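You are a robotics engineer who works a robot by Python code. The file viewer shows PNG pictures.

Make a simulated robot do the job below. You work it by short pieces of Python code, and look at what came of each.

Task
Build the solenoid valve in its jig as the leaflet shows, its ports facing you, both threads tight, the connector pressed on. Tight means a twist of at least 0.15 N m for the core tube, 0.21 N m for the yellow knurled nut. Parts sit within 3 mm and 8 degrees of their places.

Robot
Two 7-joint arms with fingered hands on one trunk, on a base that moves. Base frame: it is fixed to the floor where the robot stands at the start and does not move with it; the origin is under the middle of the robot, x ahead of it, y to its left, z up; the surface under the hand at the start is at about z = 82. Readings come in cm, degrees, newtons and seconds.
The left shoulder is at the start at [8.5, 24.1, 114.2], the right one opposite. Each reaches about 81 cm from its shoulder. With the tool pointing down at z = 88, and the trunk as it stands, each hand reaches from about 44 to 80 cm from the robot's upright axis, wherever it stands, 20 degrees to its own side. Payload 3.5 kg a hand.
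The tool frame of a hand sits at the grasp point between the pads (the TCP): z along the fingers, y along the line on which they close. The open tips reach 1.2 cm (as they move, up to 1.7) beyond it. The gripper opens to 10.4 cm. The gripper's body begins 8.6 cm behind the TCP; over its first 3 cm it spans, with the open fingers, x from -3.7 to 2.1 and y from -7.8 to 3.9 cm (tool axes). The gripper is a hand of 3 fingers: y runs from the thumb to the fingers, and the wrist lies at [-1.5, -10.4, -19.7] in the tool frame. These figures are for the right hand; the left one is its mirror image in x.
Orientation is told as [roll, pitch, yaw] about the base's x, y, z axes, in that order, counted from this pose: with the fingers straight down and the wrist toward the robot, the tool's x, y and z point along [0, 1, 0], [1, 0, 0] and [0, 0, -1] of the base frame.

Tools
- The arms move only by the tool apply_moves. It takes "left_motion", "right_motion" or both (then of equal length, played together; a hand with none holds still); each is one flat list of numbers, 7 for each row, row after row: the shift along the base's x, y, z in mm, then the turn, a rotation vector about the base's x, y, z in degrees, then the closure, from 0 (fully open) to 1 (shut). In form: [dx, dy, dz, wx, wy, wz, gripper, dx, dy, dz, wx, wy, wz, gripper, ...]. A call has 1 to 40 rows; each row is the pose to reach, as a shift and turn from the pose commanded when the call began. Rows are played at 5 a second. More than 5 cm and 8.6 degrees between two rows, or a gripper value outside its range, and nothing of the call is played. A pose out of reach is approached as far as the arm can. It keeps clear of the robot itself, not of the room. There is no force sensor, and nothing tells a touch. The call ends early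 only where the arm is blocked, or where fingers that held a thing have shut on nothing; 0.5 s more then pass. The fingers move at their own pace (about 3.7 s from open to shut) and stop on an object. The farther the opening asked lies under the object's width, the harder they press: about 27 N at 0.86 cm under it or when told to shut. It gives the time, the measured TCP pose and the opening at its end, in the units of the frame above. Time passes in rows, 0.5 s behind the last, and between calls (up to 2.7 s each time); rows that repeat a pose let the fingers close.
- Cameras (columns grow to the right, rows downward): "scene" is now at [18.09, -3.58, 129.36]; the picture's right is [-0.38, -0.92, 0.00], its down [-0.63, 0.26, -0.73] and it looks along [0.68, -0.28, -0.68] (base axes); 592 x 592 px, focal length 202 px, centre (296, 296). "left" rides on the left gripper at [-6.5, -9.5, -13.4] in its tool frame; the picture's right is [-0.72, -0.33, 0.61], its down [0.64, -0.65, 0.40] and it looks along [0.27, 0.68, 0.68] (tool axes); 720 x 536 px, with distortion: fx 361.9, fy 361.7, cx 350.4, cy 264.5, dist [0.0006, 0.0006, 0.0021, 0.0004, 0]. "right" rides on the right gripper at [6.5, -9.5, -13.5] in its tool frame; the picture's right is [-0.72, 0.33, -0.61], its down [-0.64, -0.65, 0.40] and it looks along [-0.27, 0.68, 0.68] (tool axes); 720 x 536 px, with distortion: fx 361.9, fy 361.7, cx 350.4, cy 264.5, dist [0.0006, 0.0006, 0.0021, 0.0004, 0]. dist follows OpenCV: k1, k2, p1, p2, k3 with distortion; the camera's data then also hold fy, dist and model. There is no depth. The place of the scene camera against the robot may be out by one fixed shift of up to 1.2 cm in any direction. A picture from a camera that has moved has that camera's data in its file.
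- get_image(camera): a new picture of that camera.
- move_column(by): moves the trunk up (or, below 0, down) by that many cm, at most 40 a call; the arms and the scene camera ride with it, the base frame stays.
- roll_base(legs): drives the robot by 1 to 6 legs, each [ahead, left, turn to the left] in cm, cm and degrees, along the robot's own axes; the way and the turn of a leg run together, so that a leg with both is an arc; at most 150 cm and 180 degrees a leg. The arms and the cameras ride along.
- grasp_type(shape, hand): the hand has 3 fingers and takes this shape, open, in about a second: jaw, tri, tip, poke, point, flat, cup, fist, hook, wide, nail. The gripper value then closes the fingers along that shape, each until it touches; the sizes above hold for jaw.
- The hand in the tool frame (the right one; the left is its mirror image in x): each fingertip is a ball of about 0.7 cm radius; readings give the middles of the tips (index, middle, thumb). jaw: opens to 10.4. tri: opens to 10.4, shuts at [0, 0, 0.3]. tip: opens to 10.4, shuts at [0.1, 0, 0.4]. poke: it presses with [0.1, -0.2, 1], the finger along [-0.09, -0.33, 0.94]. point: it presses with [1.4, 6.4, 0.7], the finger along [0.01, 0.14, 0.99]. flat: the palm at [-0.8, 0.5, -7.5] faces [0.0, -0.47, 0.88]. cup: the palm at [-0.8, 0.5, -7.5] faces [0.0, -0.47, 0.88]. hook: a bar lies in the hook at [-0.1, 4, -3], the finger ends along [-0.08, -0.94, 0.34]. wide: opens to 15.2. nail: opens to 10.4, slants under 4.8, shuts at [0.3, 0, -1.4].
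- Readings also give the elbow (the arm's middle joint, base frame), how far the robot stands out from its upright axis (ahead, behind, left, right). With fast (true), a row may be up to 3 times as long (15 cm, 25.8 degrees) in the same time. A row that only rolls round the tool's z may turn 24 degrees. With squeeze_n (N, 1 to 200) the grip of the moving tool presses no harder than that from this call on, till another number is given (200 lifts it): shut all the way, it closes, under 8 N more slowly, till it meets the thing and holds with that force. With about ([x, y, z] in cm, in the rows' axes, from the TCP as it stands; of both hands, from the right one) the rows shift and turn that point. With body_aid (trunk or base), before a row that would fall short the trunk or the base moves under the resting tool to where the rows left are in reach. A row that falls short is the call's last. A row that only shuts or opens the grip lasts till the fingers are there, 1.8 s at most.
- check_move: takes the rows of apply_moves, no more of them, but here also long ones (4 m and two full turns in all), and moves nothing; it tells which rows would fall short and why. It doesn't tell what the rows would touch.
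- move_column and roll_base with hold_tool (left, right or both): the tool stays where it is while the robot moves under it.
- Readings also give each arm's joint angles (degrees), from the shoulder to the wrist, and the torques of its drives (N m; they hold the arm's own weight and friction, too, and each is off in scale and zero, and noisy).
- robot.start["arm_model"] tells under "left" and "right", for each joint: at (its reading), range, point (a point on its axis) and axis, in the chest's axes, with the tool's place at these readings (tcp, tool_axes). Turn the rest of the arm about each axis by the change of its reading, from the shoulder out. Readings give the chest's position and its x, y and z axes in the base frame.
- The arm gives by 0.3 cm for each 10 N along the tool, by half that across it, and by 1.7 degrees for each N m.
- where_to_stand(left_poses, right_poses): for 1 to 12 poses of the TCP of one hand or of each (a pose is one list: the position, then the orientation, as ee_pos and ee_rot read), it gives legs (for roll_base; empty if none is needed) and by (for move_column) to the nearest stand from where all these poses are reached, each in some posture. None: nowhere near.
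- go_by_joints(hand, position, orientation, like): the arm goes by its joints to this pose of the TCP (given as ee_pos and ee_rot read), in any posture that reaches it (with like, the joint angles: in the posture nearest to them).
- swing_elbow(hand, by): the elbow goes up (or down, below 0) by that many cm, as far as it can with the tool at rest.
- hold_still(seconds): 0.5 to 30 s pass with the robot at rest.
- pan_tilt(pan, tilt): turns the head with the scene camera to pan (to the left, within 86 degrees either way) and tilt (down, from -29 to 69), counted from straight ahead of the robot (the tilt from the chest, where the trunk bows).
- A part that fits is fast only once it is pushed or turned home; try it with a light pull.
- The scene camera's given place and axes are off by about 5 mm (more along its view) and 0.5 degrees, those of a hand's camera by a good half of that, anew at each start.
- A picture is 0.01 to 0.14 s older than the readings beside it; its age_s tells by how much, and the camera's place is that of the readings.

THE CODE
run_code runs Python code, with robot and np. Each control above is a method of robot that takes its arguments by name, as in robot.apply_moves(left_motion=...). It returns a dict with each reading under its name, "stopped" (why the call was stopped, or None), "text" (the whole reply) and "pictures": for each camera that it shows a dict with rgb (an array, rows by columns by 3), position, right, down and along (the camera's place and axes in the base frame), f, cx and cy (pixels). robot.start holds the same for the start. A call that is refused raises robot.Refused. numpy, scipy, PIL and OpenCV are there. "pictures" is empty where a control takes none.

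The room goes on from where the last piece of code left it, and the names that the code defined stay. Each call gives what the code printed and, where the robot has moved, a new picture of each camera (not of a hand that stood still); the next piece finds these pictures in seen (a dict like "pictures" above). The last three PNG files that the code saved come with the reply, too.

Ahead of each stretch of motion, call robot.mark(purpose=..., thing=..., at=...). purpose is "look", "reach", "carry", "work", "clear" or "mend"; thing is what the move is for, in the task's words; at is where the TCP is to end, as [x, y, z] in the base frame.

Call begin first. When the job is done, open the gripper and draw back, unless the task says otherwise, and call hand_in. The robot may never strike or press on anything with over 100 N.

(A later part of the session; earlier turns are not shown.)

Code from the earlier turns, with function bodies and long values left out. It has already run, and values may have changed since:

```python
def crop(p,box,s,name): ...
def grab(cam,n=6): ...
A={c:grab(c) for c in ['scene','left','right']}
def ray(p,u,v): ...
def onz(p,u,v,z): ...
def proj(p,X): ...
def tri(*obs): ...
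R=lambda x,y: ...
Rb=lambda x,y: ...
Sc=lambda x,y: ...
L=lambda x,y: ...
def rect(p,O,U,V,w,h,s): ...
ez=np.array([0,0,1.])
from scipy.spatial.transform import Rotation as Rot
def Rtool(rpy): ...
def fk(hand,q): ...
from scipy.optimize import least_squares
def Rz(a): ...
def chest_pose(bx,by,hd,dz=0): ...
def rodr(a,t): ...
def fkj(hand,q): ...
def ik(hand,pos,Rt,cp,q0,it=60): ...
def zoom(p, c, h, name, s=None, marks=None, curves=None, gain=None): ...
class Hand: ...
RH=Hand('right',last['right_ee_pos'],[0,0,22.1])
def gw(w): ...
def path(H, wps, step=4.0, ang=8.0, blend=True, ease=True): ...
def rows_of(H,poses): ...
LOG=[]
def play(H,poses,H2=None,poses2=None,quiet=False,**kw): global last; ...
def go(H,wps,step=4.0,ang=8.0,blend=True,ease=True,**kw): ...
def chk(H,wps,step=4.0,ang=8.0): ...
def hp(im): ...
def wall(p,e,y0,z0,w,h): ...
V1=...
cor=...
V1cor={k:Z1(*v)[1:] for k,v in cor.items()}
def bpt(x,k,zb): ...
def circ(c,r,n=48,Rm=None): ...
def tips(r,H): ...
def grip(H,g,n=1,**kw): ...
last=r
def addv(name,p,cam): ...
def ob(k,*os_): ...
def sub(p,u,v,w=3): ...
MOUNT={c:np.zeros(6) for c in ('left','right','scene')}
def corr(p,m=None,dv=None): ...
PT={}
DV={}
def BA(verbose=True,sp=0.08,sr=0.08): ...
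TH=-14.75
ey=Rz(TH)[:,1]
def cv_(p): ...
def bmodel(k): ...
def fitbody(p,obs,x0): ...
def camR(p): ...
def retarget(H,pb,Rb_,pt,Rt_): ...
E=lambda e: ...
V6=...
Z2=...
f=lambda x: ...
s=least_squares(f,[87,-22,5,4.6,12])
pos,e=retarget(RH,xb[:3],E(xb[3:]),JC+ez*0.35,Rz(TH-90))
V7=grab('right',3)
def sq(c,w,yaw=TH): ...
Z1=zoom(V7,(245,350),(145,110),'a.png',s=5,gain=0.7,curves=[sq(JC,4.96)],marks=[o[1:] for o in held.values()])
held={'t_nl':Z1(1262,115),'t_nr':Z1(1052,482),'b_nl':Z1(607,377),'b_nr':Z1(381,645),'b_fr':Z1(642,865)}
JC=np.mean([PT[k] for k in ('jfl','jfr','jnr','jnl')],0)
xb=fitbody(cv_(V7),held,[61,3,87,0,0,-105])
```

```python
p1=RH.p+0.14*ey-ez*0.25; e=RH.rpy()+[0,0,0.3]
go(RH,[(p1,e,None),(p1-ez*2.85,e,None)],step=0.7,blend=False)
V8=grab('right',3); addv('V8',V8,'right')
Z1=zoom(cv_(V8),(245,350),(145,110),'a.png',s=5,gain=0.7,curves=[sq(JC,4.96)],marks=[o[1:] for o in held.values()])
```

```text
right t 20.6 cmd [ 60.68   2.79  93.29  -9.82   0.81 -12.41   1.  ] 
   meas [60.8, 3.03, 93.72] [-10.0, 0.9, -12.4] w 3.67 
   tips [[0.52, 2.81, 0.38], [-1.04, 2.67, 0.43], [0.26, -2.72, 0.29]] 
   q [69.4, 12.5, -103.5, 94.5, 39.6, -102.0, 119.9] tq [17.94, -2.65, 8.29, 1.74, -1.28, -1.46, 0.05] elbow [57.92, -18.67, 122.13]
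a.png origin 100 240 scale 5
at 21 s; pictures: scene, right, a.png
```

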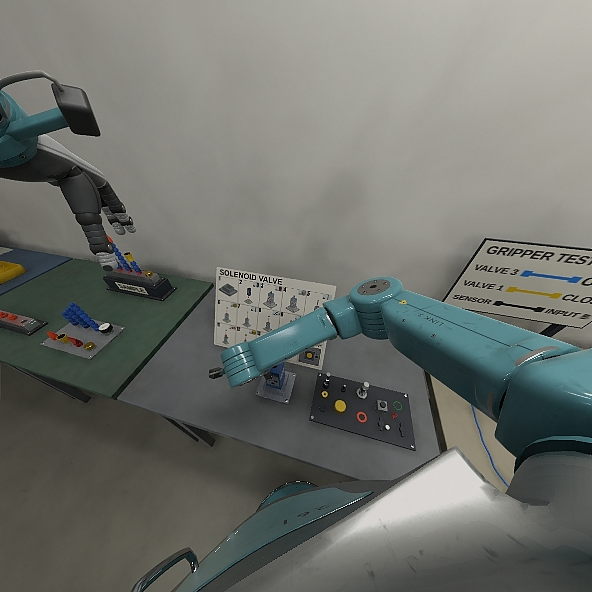

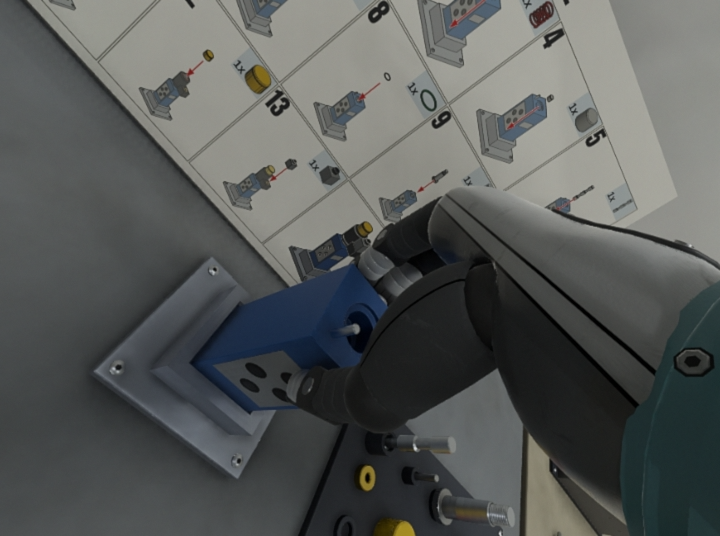

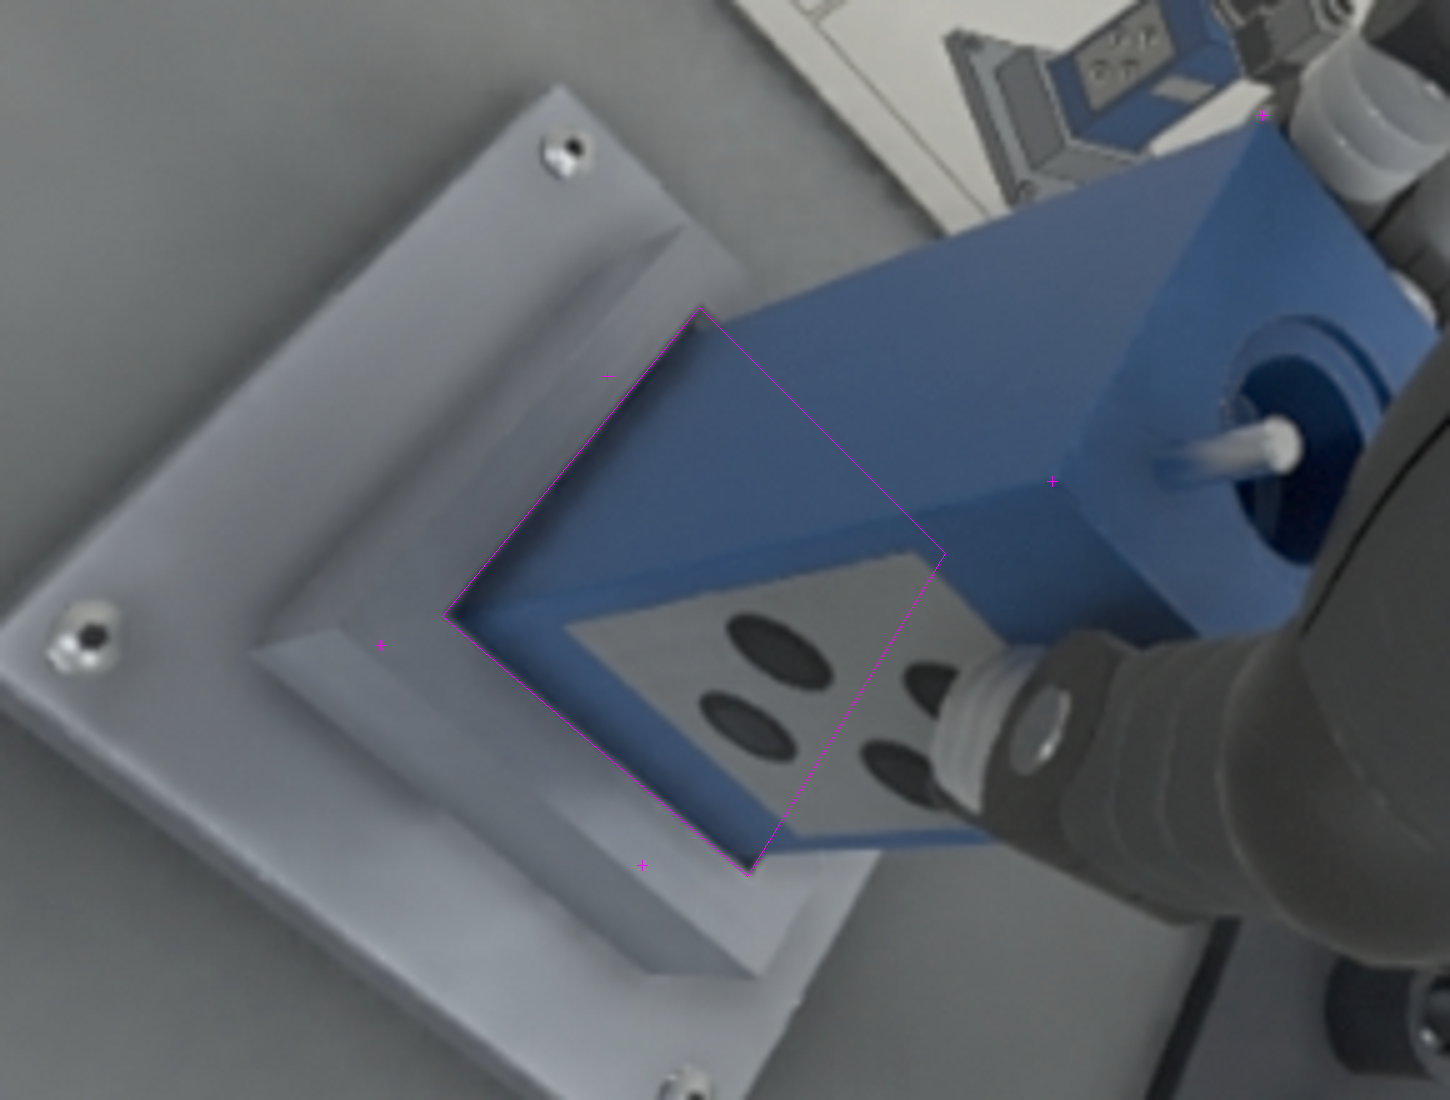

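```python
BC=np.array([61.03,3.17,95.5])
CAMT={'left':(np.array([-6.5,-9.5,-13.4]),Rtool([0,0,0]).T@camR(A['left'])),'right':(np.array([6.48,-9.49,-13.43]),Rtool([0,0,0]).T@camR(A['right']))}
def vcam(h,pos,rpy):
    Rt=Rtool(rpy); Rc=Rt@CAMT[h][1]; q=dict(A[h]); q.pop('name'); q.update(position=np.asarray(pos)+Rt@CAMT[h][0],right=Rc[:,0],down=Rc[:,1],along=Rc[:,2]); return q
def spheres(h,pos,rpy,w):
    sx=1 if h=='right' else -1
    L_=[(0,w/2+.7,0.3,1.6),(0,w/2+1.5,-3,1.8),(0,3,-7,2.5),(-.8,0,-10,3),(-.8,-4,-12,3.5),(0,-w/2-.7,0.3,1),(0,-w/2-1.5,-3,1.3),(0,-5,-7,2.2),(-1.5,-7.5,-16,4),(-1.5,-10.4,-19.7,4.8),(6.5,-9.5,-13.5,3)]
    L_=np.array(L_); L_[:,0]*=sx; return np.asarray(pos)+L_[:,:3]@Rtool(rpy).T,L_[:,3]
def clear(a,b): return (np.linalg.norm(a[0][:,None]-b[0][None],axis=2)-a[1][:,None]-b[1][None]).min()
CP=(np.array(last['chest position']),np.array(last['chest axes']).T)
az=np.radians(170+TH); el=np.radians(24); cpos=BC+21*np.array([np.cos(el)*np.cos(az),np.cos(el)*np.sin(az),np.sin(el)])
ql=np.array(last['left_joint angles'])
for roll in (0,-20,-40):
  for pitch in (-20,-35):
    for yaw in (-15,0,15,30):
        rpy=[roll,pitch,yaw]; pos=cpos-Rtool(rpy)@CAMT['left'][0]; v=vcam('left',pos,rpy)
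        uv=proj(v,[BC,BC+ez*9,BC-ey*5+ez*6,BC-ez*4]).round(0)
        if uv[:,0].max()>700 or uv[:,1].min()<15 or uv[:,0].min()<370: continue
        sl=spheres('left',pos,rpy,10.4)
        c=min(clear(sl,spheres('right',BC+ez*z,[0,0,y],4)) for y in range(-60,250,10) for z in (2,6))
        q,e_,m,P=ik('left',pos,Rtool(rpy),CP,ql)
        print(rpy,pos,uv.tolist(),'clr',round(c,1),q.round(0),round(e_,2),round(m))
```

```text
[0, -35, -15] [60.23 13.48 98.51] [[542.0, 230.0], [427.0, 92.0], [557.0, 59.0], [588.0, 284.0]] clr -1.0 [ 29.  34. -67. 110. -18. -32.  61.] 0.0 34
[-20, -35, -15] [59.73  8.46 97.35] [[445.0, 305.0], [374.0, 156.0], [484.0, 164.0], [473.0, 363.0]] clr -2.6 [ 31.  32. -67. 101.   4. -12.  52.] 0.0 43
[-20, -35, 0] [59.89 12.73 97.35] [[538.0, 271.0], [469.0, 104.0], [604.0, 110.0], [564.0, 335.0]] clr 1.1 [ 21.  32. -59. 106. -20. -23.  72.] 0.0 38
[-40, -20, 0] [57.47  7.57 93.72] [[408.0, 255.0], [398.0, 81.0], [500.0, 134.0], [411.0, 314.0]] clr -0.6 [ 28.  31. -67.  97.  21. -12.  57.] 0.0 47
[-40, -20, 15] [57.94 11.28 93.72] [[502.0, 254.0], [513.0, 64.0], [633.0, 125.0], [498.0, 317.0]] clr 4.0 [ 16.  29. -54. 102.  -6. -21.  77.] 0.0 42
[-40, -35, 0] [59.67  7.57 97.66] [[435.0, 342.0], [407.0, 178.0], [511.0, 217.0], [445.0, 407.0]] clr -1.7 [ 24.  29. -60.  96.   2.  -2.  63.] 0.0 48
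[-40, -35, 15] [60.07 11.85 97.66] [[534.0, 336.0], [513.0, 156.0], [643.0, 200.0], [542.0, 406.0]] clr 2.0 [ 10.  25. -46. 101. -25. -11.  81.] 0.0 43
at 21 s; pictures: none, as the robot has not moved
```

```python
LH=Hand('left',last['left_ee_pos'],[0,0,22.0]); LH.yaw=22.0
rpyL=[-42,-20,18]; cpos=BC+22*np.array([np.cos(el)*np.cos(az),np.cos(el)*np.sin(az),np.sin(el)]); posL=cpos-Rtool(rpyL)@CAMT['left'][0]
print(posL,proj(vcam('left',posL,rpyL),[BC,BC+ez*9,BC-ey*5+ez*6,BC-ez*10]))
robot.mark(purpose='clear',thing='valve body',at=[60.7,2.8,99])
grip(RH,gw(6.3))
SP=PT['spring top'].copy()
pr=path(RH,[(RH.p+ez*6,None,None),((59,-8,100),(-4,0,-14),gw(7)),((52,-26,97),(0,0,-15),gw(8.5)),((SP[0]-.3,SP[1],90),(0,0,-15),gw(9.5))],step=4)
n=len(pr)
for st in np.arange(4.5,1,-0.02):
    pl=path(LH,[((58,21,108),(-30,-15,19),0),(posL,rpyL,0)],step=st)
    if len(pl)==n: break
print(n,len(pl),[round(clear(spheres('left',a[:3],a[3:6],10.4),spheres('right',b[:3],b[3:6],7))) for a,b in zip(pl,pr)])
r=robot.check_move(right_motion=rows_of(RH,pr),left_motion=rows_of(LH,pl)); print(r['text'])
if 'every row' in r['text']:
    robot.mark(purpose='reach',thing='red spring',at=[float(SP[0]),float(SP[1]),85.0])
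    play(RH,pr,LH,pl)
```

```text
[57.2  11.92 94.25] [[512.83 263.48]
 [531.46  83.31]
 [645.43 145.41]
 [498.84 399.99]]
right t 22.6 cmd [ 60.68   2.79  93.29  -9.82   0.81 -12.41   0.39] 
   meas [60.76, 3.01, 93.55] [-10.0, 1.0, -12.4] w 6.53 
   tips [[0.6, 3.93, 0.41], [-1.16, 3.92, 0.42], [0.03, -4.03, 0.26]] 
   q [69.2, 12.6, -103.4, 94.3, 39.4, -101.7, 119.7] tq [12.83, -0.71, 4.75, 0.17, -0.51, -0.26, -0.01] elbow [57.9, -18.77, 121.75]
13 13 [16, 12, 13, 13, 16, 19, 21, 23, 25, 26, 28, 28, 29]
right hand would fall short: row 8, 9, 10, 11, 12 (row 8: joint 4 at its end (1 is at the shoulder); short by 2.1 cm and 1.0 degrees; another posture of the arm reaches the last pose; with body_aid the robot looks for a place from which the rows are in reach)
left fingertips at the last pose, as now bent (base frame): [[62.4, 12.9, 96.5], [62.5, 14.2, 95.3], [51.9, 10.0, 92.1]]
right fingertips at the last pose, as now bent (base frame): [[55.2, -32.1, 89.8], [54.8, -33.9, 89.8], [47.5, -30.7, 89.9]]
at 23 s; pictures: scene, right
```

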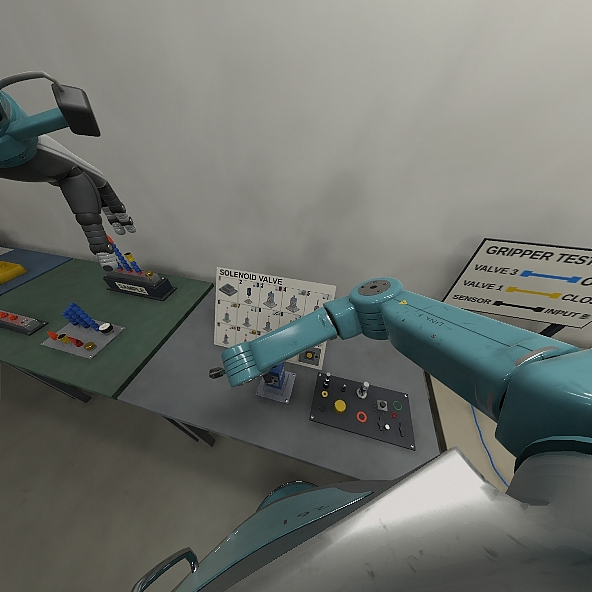

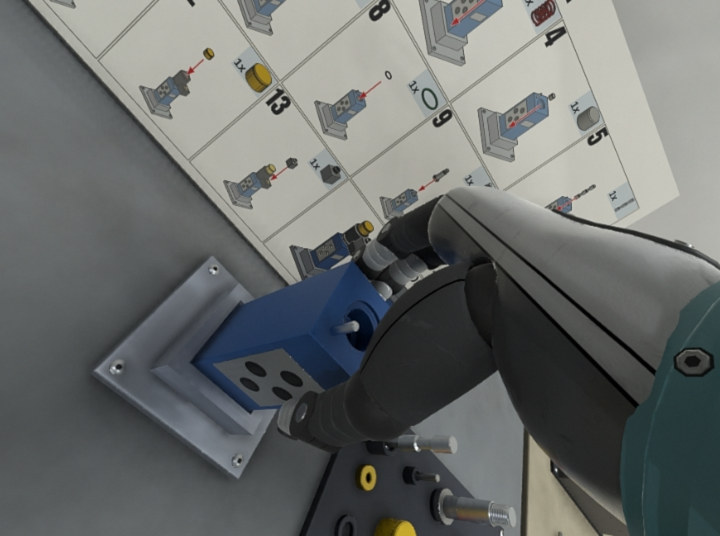

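```python
def sync(H,r=None):
    r=r or last
    p=robot.get_image(camera=H.n)['pictures'][H.n]; Rc=camR(p)@CAMT[H.n][1].T
    H.R=Rot.from_matrix([Rc,Rtool(r[H.n+'_ee_rot'])]).mean().as_matrix()
    H.p=(p['position']-H.R@CAMT[H.n][0]+np.array(r[H.n+'_ee_pos']))/2
    y=H.rpy()[2]; H.yaw=y+360*np.round((H.yaw-y)/360); print('sync',H.n,H.p,H.rpy())
robot.mark(purpose='clear',thing='valve body',at=[60.8,3.0,100.5])
last=robot.move_column(by=7); print(last['right_ee_pos'],last['right_ee_rot'],last['chest position'],last['stopped'])
sync(RH); sync(LH)
V9=grab('right',3); addv('V9',V9,'right')
pr=path(RH,[((59,-8,99.5),(-4,0,-14),gw(7)),((53,-26,95),(0,0,-15),gw(8.5)),((SP[0]-.3,SP[1],90),(0,0,-15),gw(9.5))],step=3.6)
n=len(pr)
for st in np.arange(4.8,1,-0.02):
    pl=path(LH,[((58,21,108),(-30,-15,19),0),(posL,rpyL,0)],step=st)
    if len(pl)==n: break
print(n,len(pl),[round(clear(spheres('left',a[:3],a[3:6],10.4),spheres('right',b[:3],b[3:6],7))) for a,b in zip(pl,pr)])
r=robot.check_move(right_motion=rows_of(RH,pr),left_motion=rows_of(LH,pl)); print(r['text'])
if 'every row' in r['text']:
    robot.mark(purpose='reach',thing='red spring',at=[float(SP[0]),float(SP[1]),85.0])
    play(RH,pr,LH,pl)
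```

```text
[60.85, 2.91, 100.45] [-10.0, 0.9, -12.4] [19.53, -4.25, 141.54] None
sync right [ 60.84   2.94 100.37] [ -9.98   0.91 -12.42]
sync left [ 59.51  23.47 141.44] [ 0.02  0.   22.15]
13 13 [19, 19, 20, 19, 20, 22, 24, 25, 27, 27, 28, 29, 29]
every row is in reach
left fingertips at the last pose, as now bent (base frame): [[62.4, 12.9, 96.5], [62.6, 14.2, 95.4], [51.9, 10.1, 92.1]]
right fingertips at the last pose, as now bent (base frame): [[55.1, -32.3, 89.7], [54.6, -34.0, 89.7], [47.4, -30.8, 89.8]]
right t 27.1 cmd [ 51.18 -31.84  90.     0.     0.   -15.     0.08] 
   meas [51.27, -31.77, 90.19] [0.2, 0.0, -14.9] w 9.5 
   tips [[0.59, 5.39, 0.41], [-1.06, 5.44, 0.38], [0.05, -5.52, 0.29]] 
   q [-1.4, 70.5, -71.1, 120.8, -17.9, -70.5, 127.0] tq [2.0, 6.94, 1.8, 2.26, -0.44, -0.36, -0.01] elbow [40.93, -51.05, 128.85]
left t 27.1 cmd [ 57.2   11.92  94.25 -42.   -20.    18.     0.  ] 
   meas [57.31, 11.79, 94.21] [-41.9, -19.9, 17.8] w 10.38 
   tips [[-0.55, 5.8, 0.3], [1.03, 5.94, 0.38], [0.04, -5.92, 0.16]] 
   q [11.3, 23.2, -52.2, 85.1, -29.4, -7.9, 96.9] tq [4.0, 0.28, 3.49, 5.18, -0.01, 0.57, 0.12] elbow [14.77, 30.52, 113.51]
at 27 s; pictures: scene, right, left
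```

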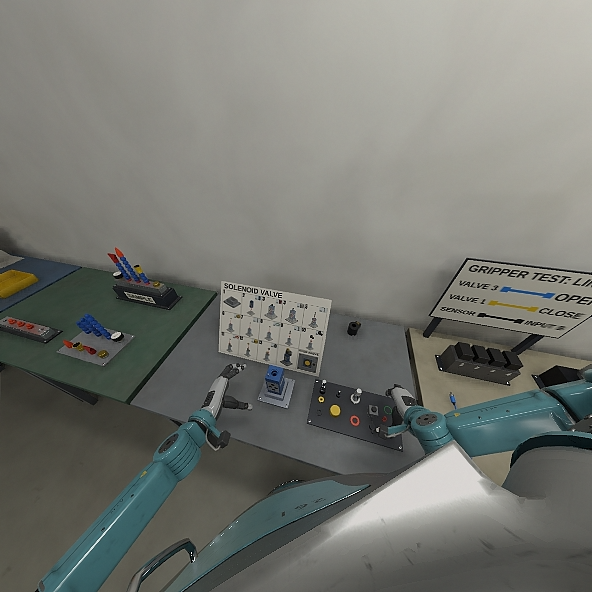

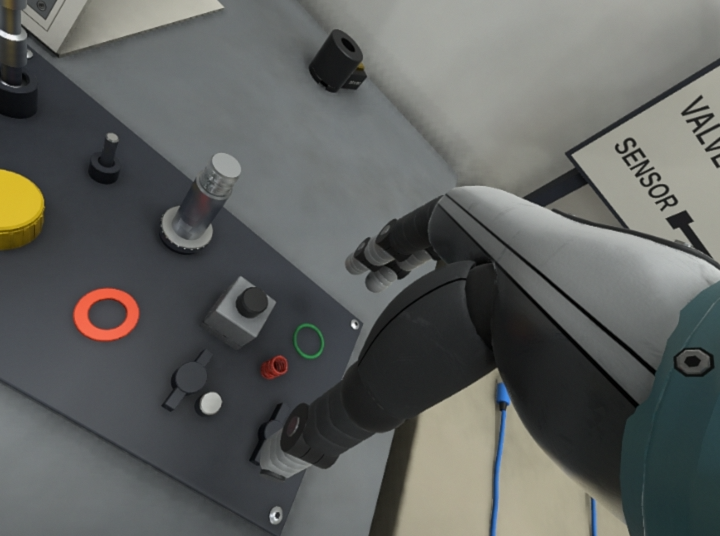

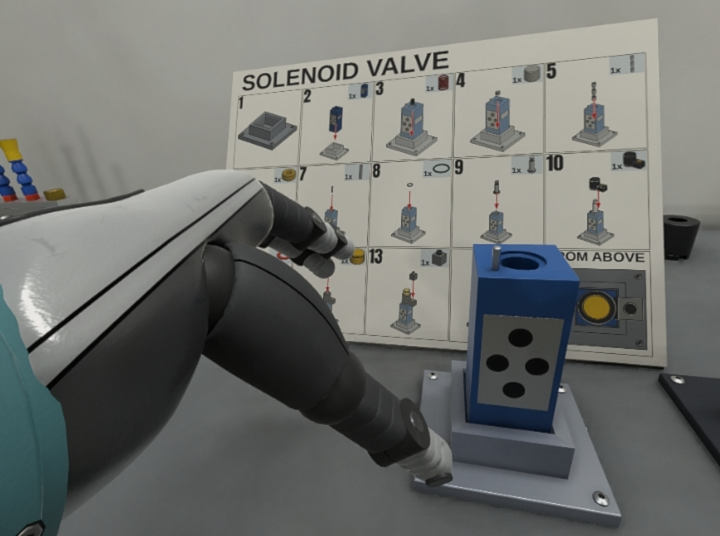

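```python
V10=grab('right',4); addv('V10',V10,'right'); L1=grab('left',4); addv('L1',L1,'left')
Z1=zoom(V10,(265,350),(105,85),'a.png',s=7,gain=0.7)
Z2=zoom(L1,(525,265),(60,35),'b.png',s=12,gain=0.7)
Z3=zoom(V9,(215,390),(150,120),'c.png',s=5,gain=0.7)
```

```text
a.png origin 160 265 scale 7
b.png origin 465 230 scale 12
c.png origin 65 270 scale 5
at 27 s; pictures: a.png, b.png, c.png
```

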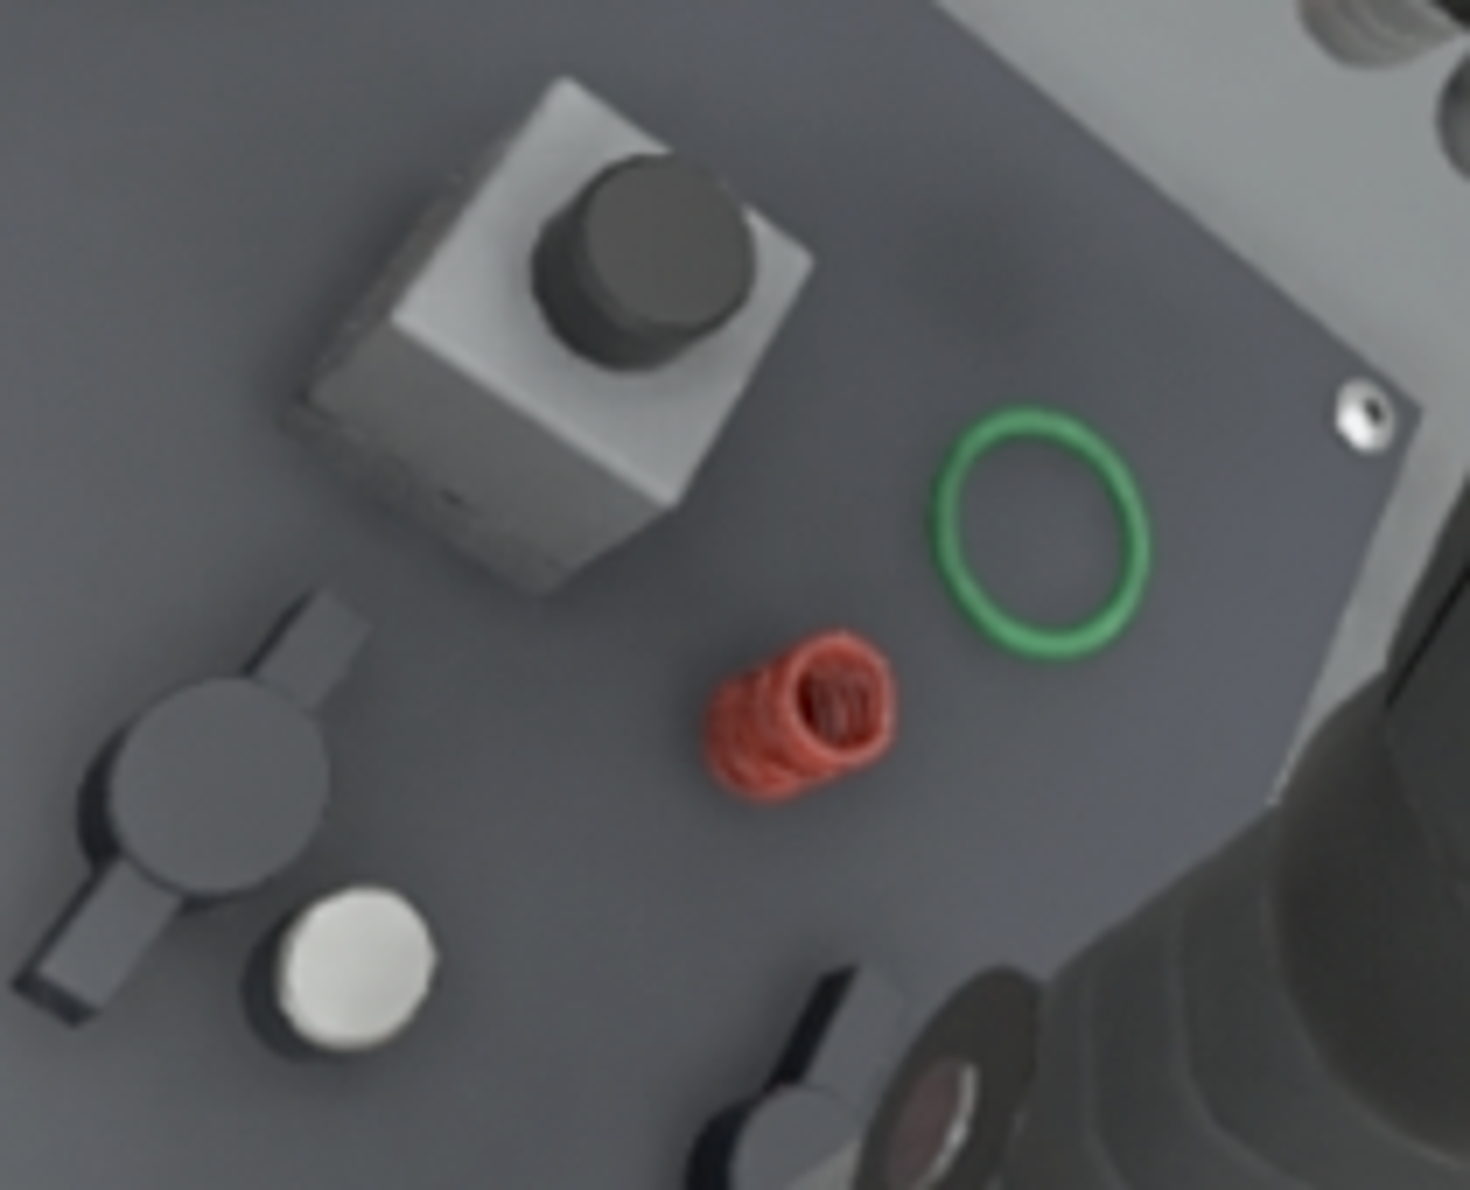

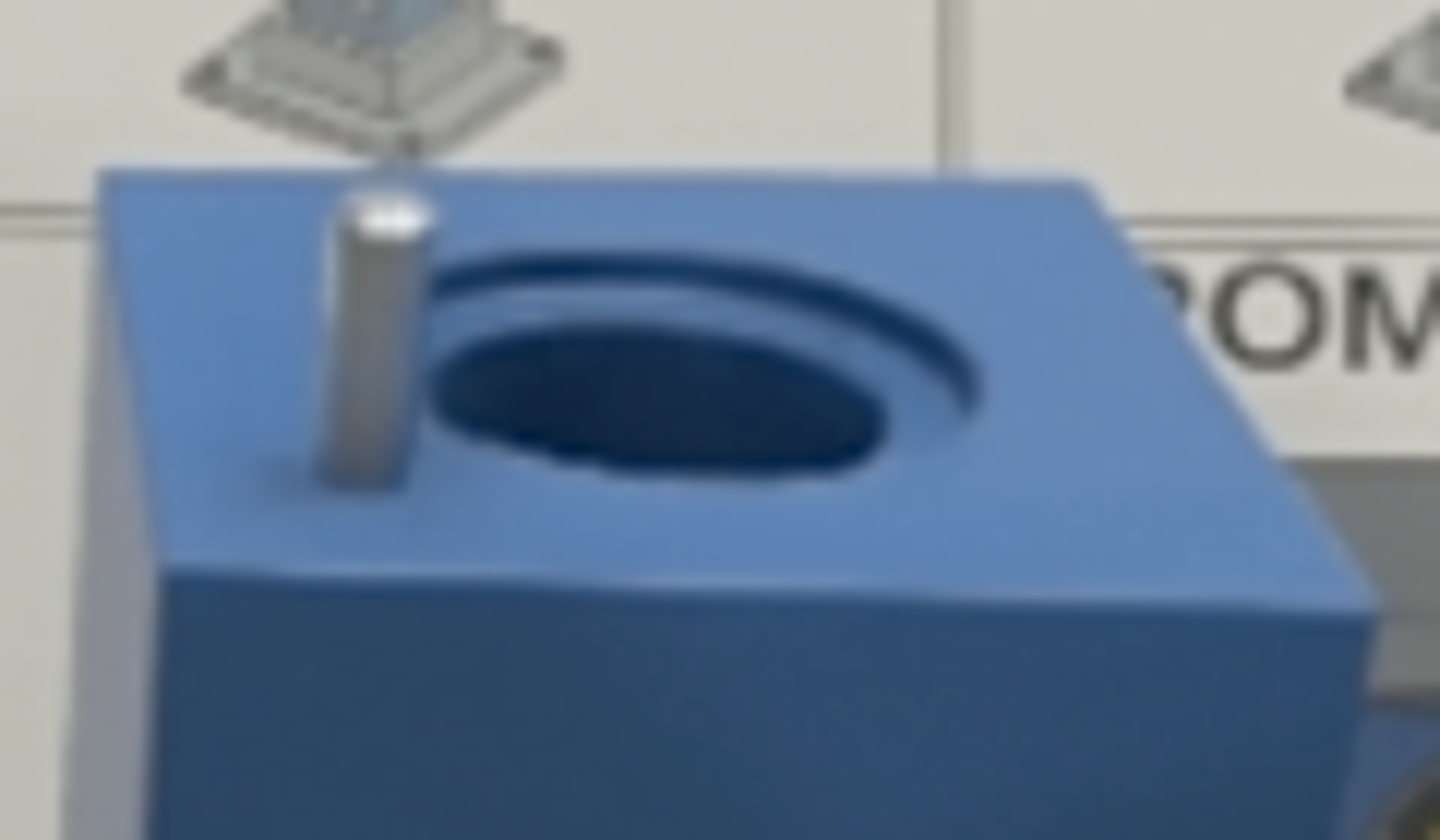

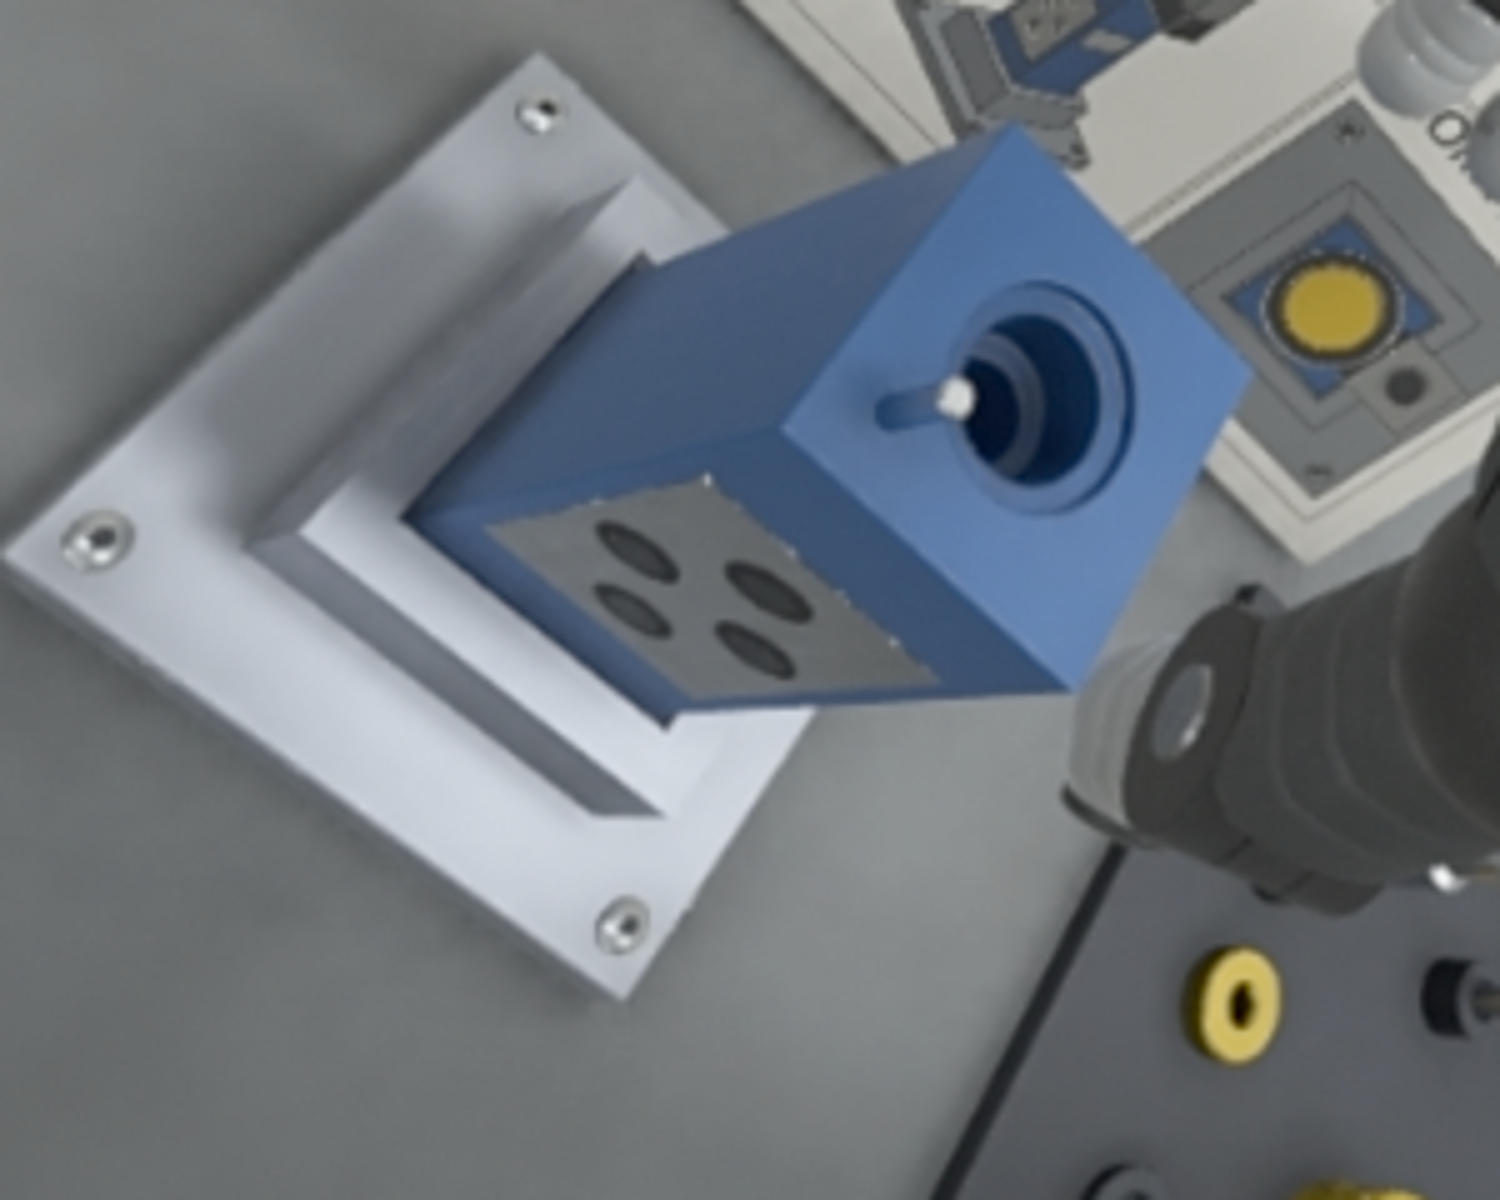

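```python
ob('spring top',Z1(840,697)); ob('oring',Z1(1041,534)); ob('white',Z1(358,968)); ob('conn top',Z1(668,246)); ob('screw far right',Z1(1367,414))
ob('tube top',(V10,226,165)); ob('pin top',(V10,111.6,137.3)); ob('red washer',(V10,106.3,314)); ob('coil top',(V10,347,44.3)); ob('screw near right',(V10,275.8,515)); ob('leaflet corner',sub(V10,58.5,55)); ob('stand',sub(V10,223,7))
for k,a,b in (('Bfl',(99,170),(1014,119)),('Bfr',(1083,183),(1254,372)),('Bnr',(1382,614),(1070,692)),('Bnl',(161,570),(780,428)),('Bpin',(385,213),(956,397))): ob(k,Z2(*a),Z3(*b))
for k,v in {'jnl':(400,518),'jnr':(666,730),'jfl':(642,252),'jo_nl':(298,529),'jo_nr':(668,818),'job_nl':(243,548),'job_nr':(597,815),'jig fl screw':(541,111),'jig nl screw':(99,539),'jig nr screw':(624,926),'brass':(1241,1005),'leaflet corner':(1306,568)}.items(): ob(k,Z3(*v))
for k,v in {'jig fl screw':(433.3,375.6),'jig nr screw':(600.3,497.5),'jig fr screw':(561,389.5),'screw far left':(677.5,379.3),'coil top':(678,218.5)}.items(): ob(k,(L1,*v))
ob('leaflet corner',sub(L1,667,366.5)); ob('leaf tr',sub(L1,657,18)); ob('leaf tl',sub(L1,233,71))
BA(False,sp=0.1,sr=0.12); print({n:DV[n].round(2).tolist() for n in DV})
for k in PT:
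    if not k.startswith('old'): print(k,PT[k])
BC=np.mean([PT[k] for k in ('Bfl','Bfr','Bnr','Bnl')],0); print('BC',BC)
last=robot.grasp_type(shape='nail',hand='right'); RH.g=0; print(last['right_fingertips'],last['right_gripper_width'])
```

```text
left [-0.29  0.21  0.24 -0.21  0.17 -0.08] +- [0.12 0.14 0.14 0.15 0.13 0.13]
right [ 0.46 -0.21 -0.36  0.41 -0.26  0.05] +- [0.12 0.09 0.12 0.11 0.1  0.11]
scene [-0.36 -0.2   0.76  0.28 -0.03 -0.15] +- [0.2  0.24 0.19 0.22 0.2  0.15]
  resid leaflet corner Aleft [ 0.81 -0.88]
  resid leaflet corner V5 [-0.69  1.28]
  resid jig nl screw V5 [1.57 0.59]
  resid leaflet corner V10 [-1.86 -1.11]
{'Aleft': [0.01, 0.02, 0.07, -0.16, -0.1, 0.05], 'Aright': [0.0, -0.04, 0.06, 0.01, 0.04, -0.06], 'Ascene': [0.01, 0.07, 0.04, 0.08, -0.06, 0.06], 'Bleft': [0.02, 0.01, -0.06, -0.02, 0.01, 0.01], 'Bright': [0.13, -0.04, -0.08, -0.02, -0.06, -0.03], 'Bscene': [0.0, -0.01, -0.05, -0.04, 0.03, -0.01], 'V1': [-0.1, 0.01, 0.01, 0.02, 0.05, 0.13], 'V1s': [0.02, -0.05, -0.0, -0.06, -0.02, -0.04], 'V2': [-0.01, -0.05, 0.17, -0.06, 0.0, 0.24], 'V5': [0.02, 0.03, -0.06, 0.03, -0.21, -0.04], 'V6': [-0.02, 0.05, -0.01, -0.01, 0.04, -0.04], 'V7': [0.02, 0.03, -0.08, 0.03, 0.01, -0.03], 'L1': [-0.01, 0.0, -0.04, 0.17, 0.11, -0.05], 'V10': [-0.06, -0.01, 0.03, 0.42, -0.02, -0.13], 'V9': [-0.03, -0.02, 0.02, -0.05, 0.03, 0.09]}
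brass [ 57.49 -12.29  83.58]
coil top [ 86.92 -29.08  86.86]
conn top [ 53.41 -28.53  86.65]
gfoot [85.44 -8.88 82.63]
gtop [ 79.65  -7.28 102.76]
jfl [64.09  4.89 85.56]
jfr [62.79  0.12 85.56]
jig fl screw [66.26  6.63 83.06]
jig fr screw [63.85 -2.5  83.05]
jig nl screw [58.14  8.76 83.15]
jig nr screw [55.8  -0.34 83.07]
jnl [59.28  6.13 85.57]
jnr [58.03  1.38 85.61]
jo_nl [58.69  7.16 85.54]
jo_nr [57.03  0.8  85.55]
job_nl [58.67  7.14 83.13]
job_nr [57.04  0.78 83.08]
leaf bl [76.53 28.4  82.51]
leaf tl [ 90.99  24.68 108.43]
leaf tr [ 80.61 -15.99 108.49]
leaflet corner [ 65.99 -12.18  82.43]
nut [ 53.69 -16.34  84.79]
oring [ 54.23 -34.15  83.02]
pin top [ 59.01 -18.4   86.18]
red washer [ 51.17 -22.48  82.98]
screw far left [ 64.16 -11.43  82.88]
screw far right [ 57.2  -37.91  82.89]
screw near left [51.15 -8.   82.79]
screw near right [ 44.16 -34.5   82.96]
spool top [ 60.42 -13.04  90.75]
spring top [ 51.41 -31.91  84.35]
stand [ 84.34 -17.04  82.52]
stand2 [94.79 23.61 82.35]
tube top [ 57.56 -23.85  90.34]
white [ 48.36 -28.89  83.85]
Bfl [63.8   4.78 95.53]
Bfr [62.64  0.36 95.52]
Bnl [59.36  5.93 95.55]
Bnr [58.22  1.53 95.52]
Bpin [60.01  4.85 96.82]
BC [61.    3.15 95.53]
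[[0.03, 5.83, 0.25], [-0.86, -0.37, -4.21], [-0.02, -5.81, 0.19]] 9.2
at 28 s; pictures: scene
```

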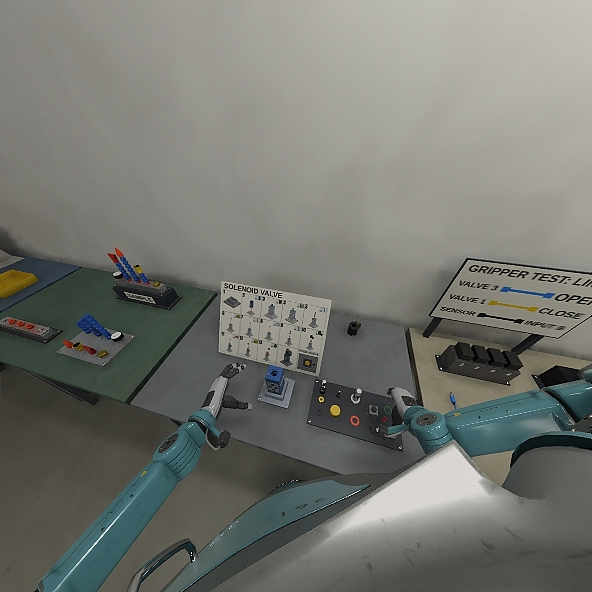

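```python
N0=grab('right',3); N0tips=last['right_fingertips']
SP=PT['spring top'].copy()
def line(H,pos,rpy,g,n):
    a=np.r_[H.p,H.rpy(),H.g]; a[5]=H.yaw
    b=a.copy()
    if pos is not None: b[:3]=pos
    if rpy is not None: b[3:6]=[0,0,rpy] if np.isscalar(rpy) else rpy
    out=[a+(b-a)*(i+1)/n for i in range(n)]
    for q in out: q[6]=H.g if g is None else g
    return out
tgt=np.r_[SP[:2],85.6]-Rtool([0,0,-15])@np.array([0.3,0,0])
play(RH,line(RH,tgt,-15,0.75,11))
V11=grab('right',4); addv('V11',V11,'right')
def toolpose(p):
    # tool pose implied by a (corrected) hand-camera view
    h=p['cam']; m=MOUNT[h]; Rc=camR(p)@Rot.from_rotvec(m[3:],degrees=True).as_matrix().T; pos=p['position']-Rc@m[:3]
    Rt=Rc@CAMT[h][1].T; return pos-Rt@CAMT[h][0],Rt
def ball(p,c,r):
    d=c-p['position']; d/=np.linalg.norm(d); a=np.cross(d,[0,0,1.]); a/=np.linalg.norm(a); return circ(c,r,Rm=np.stack([a,np.cross(d,a),d],1))
def tipballs(p,t,pr=None):
    tp,Rt=toolpose(pr or p); return [ball(p,tp+Rt@np.array(x),0.7) for x in t]
v=cv_(V11); print(toolpose(v)[0])
Z1=zoom(v,(345,345),(90,70),'a.png',s=8,gain=0.7,curves=tipballs(v,last['right_fingertips'])+[circ(SP,.5)])
v=cv_(V10); Z2=zoom(v,(375,262),(50,40),'b.png',s=10,gain=0.7,curves=tipballs(v,LOG[-3][2]['right_fingertips']))
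```

```text
right t 33.6 cmd [ 51.34 -32.2   85.6    0.     0.   -15.     0.75] 
   meas [51.24, -32.3, 85.59] [0.1, 0.0, -15.0] w 2.62 
   tips [[0.24, 2.09, -1.34], [-0.93, -0.44, -4.71], [0.2, -2.03, -1.5]] 
   q [-2.0, 64.6, -71.2, 110.0, -20.6, -65.4, 128.6] tq [1.48, 7.19, 1.8, 1.6, -0.52, -0.26, 0.05] elbow [40.14, -49.86, 126.2]
[ 51.32 -32.25  85.64]
a.png origin 255 275 scale 8
b.png origin 325 222 scale 10
at 34 s; pictures: scene, right, a.png, b.png
```

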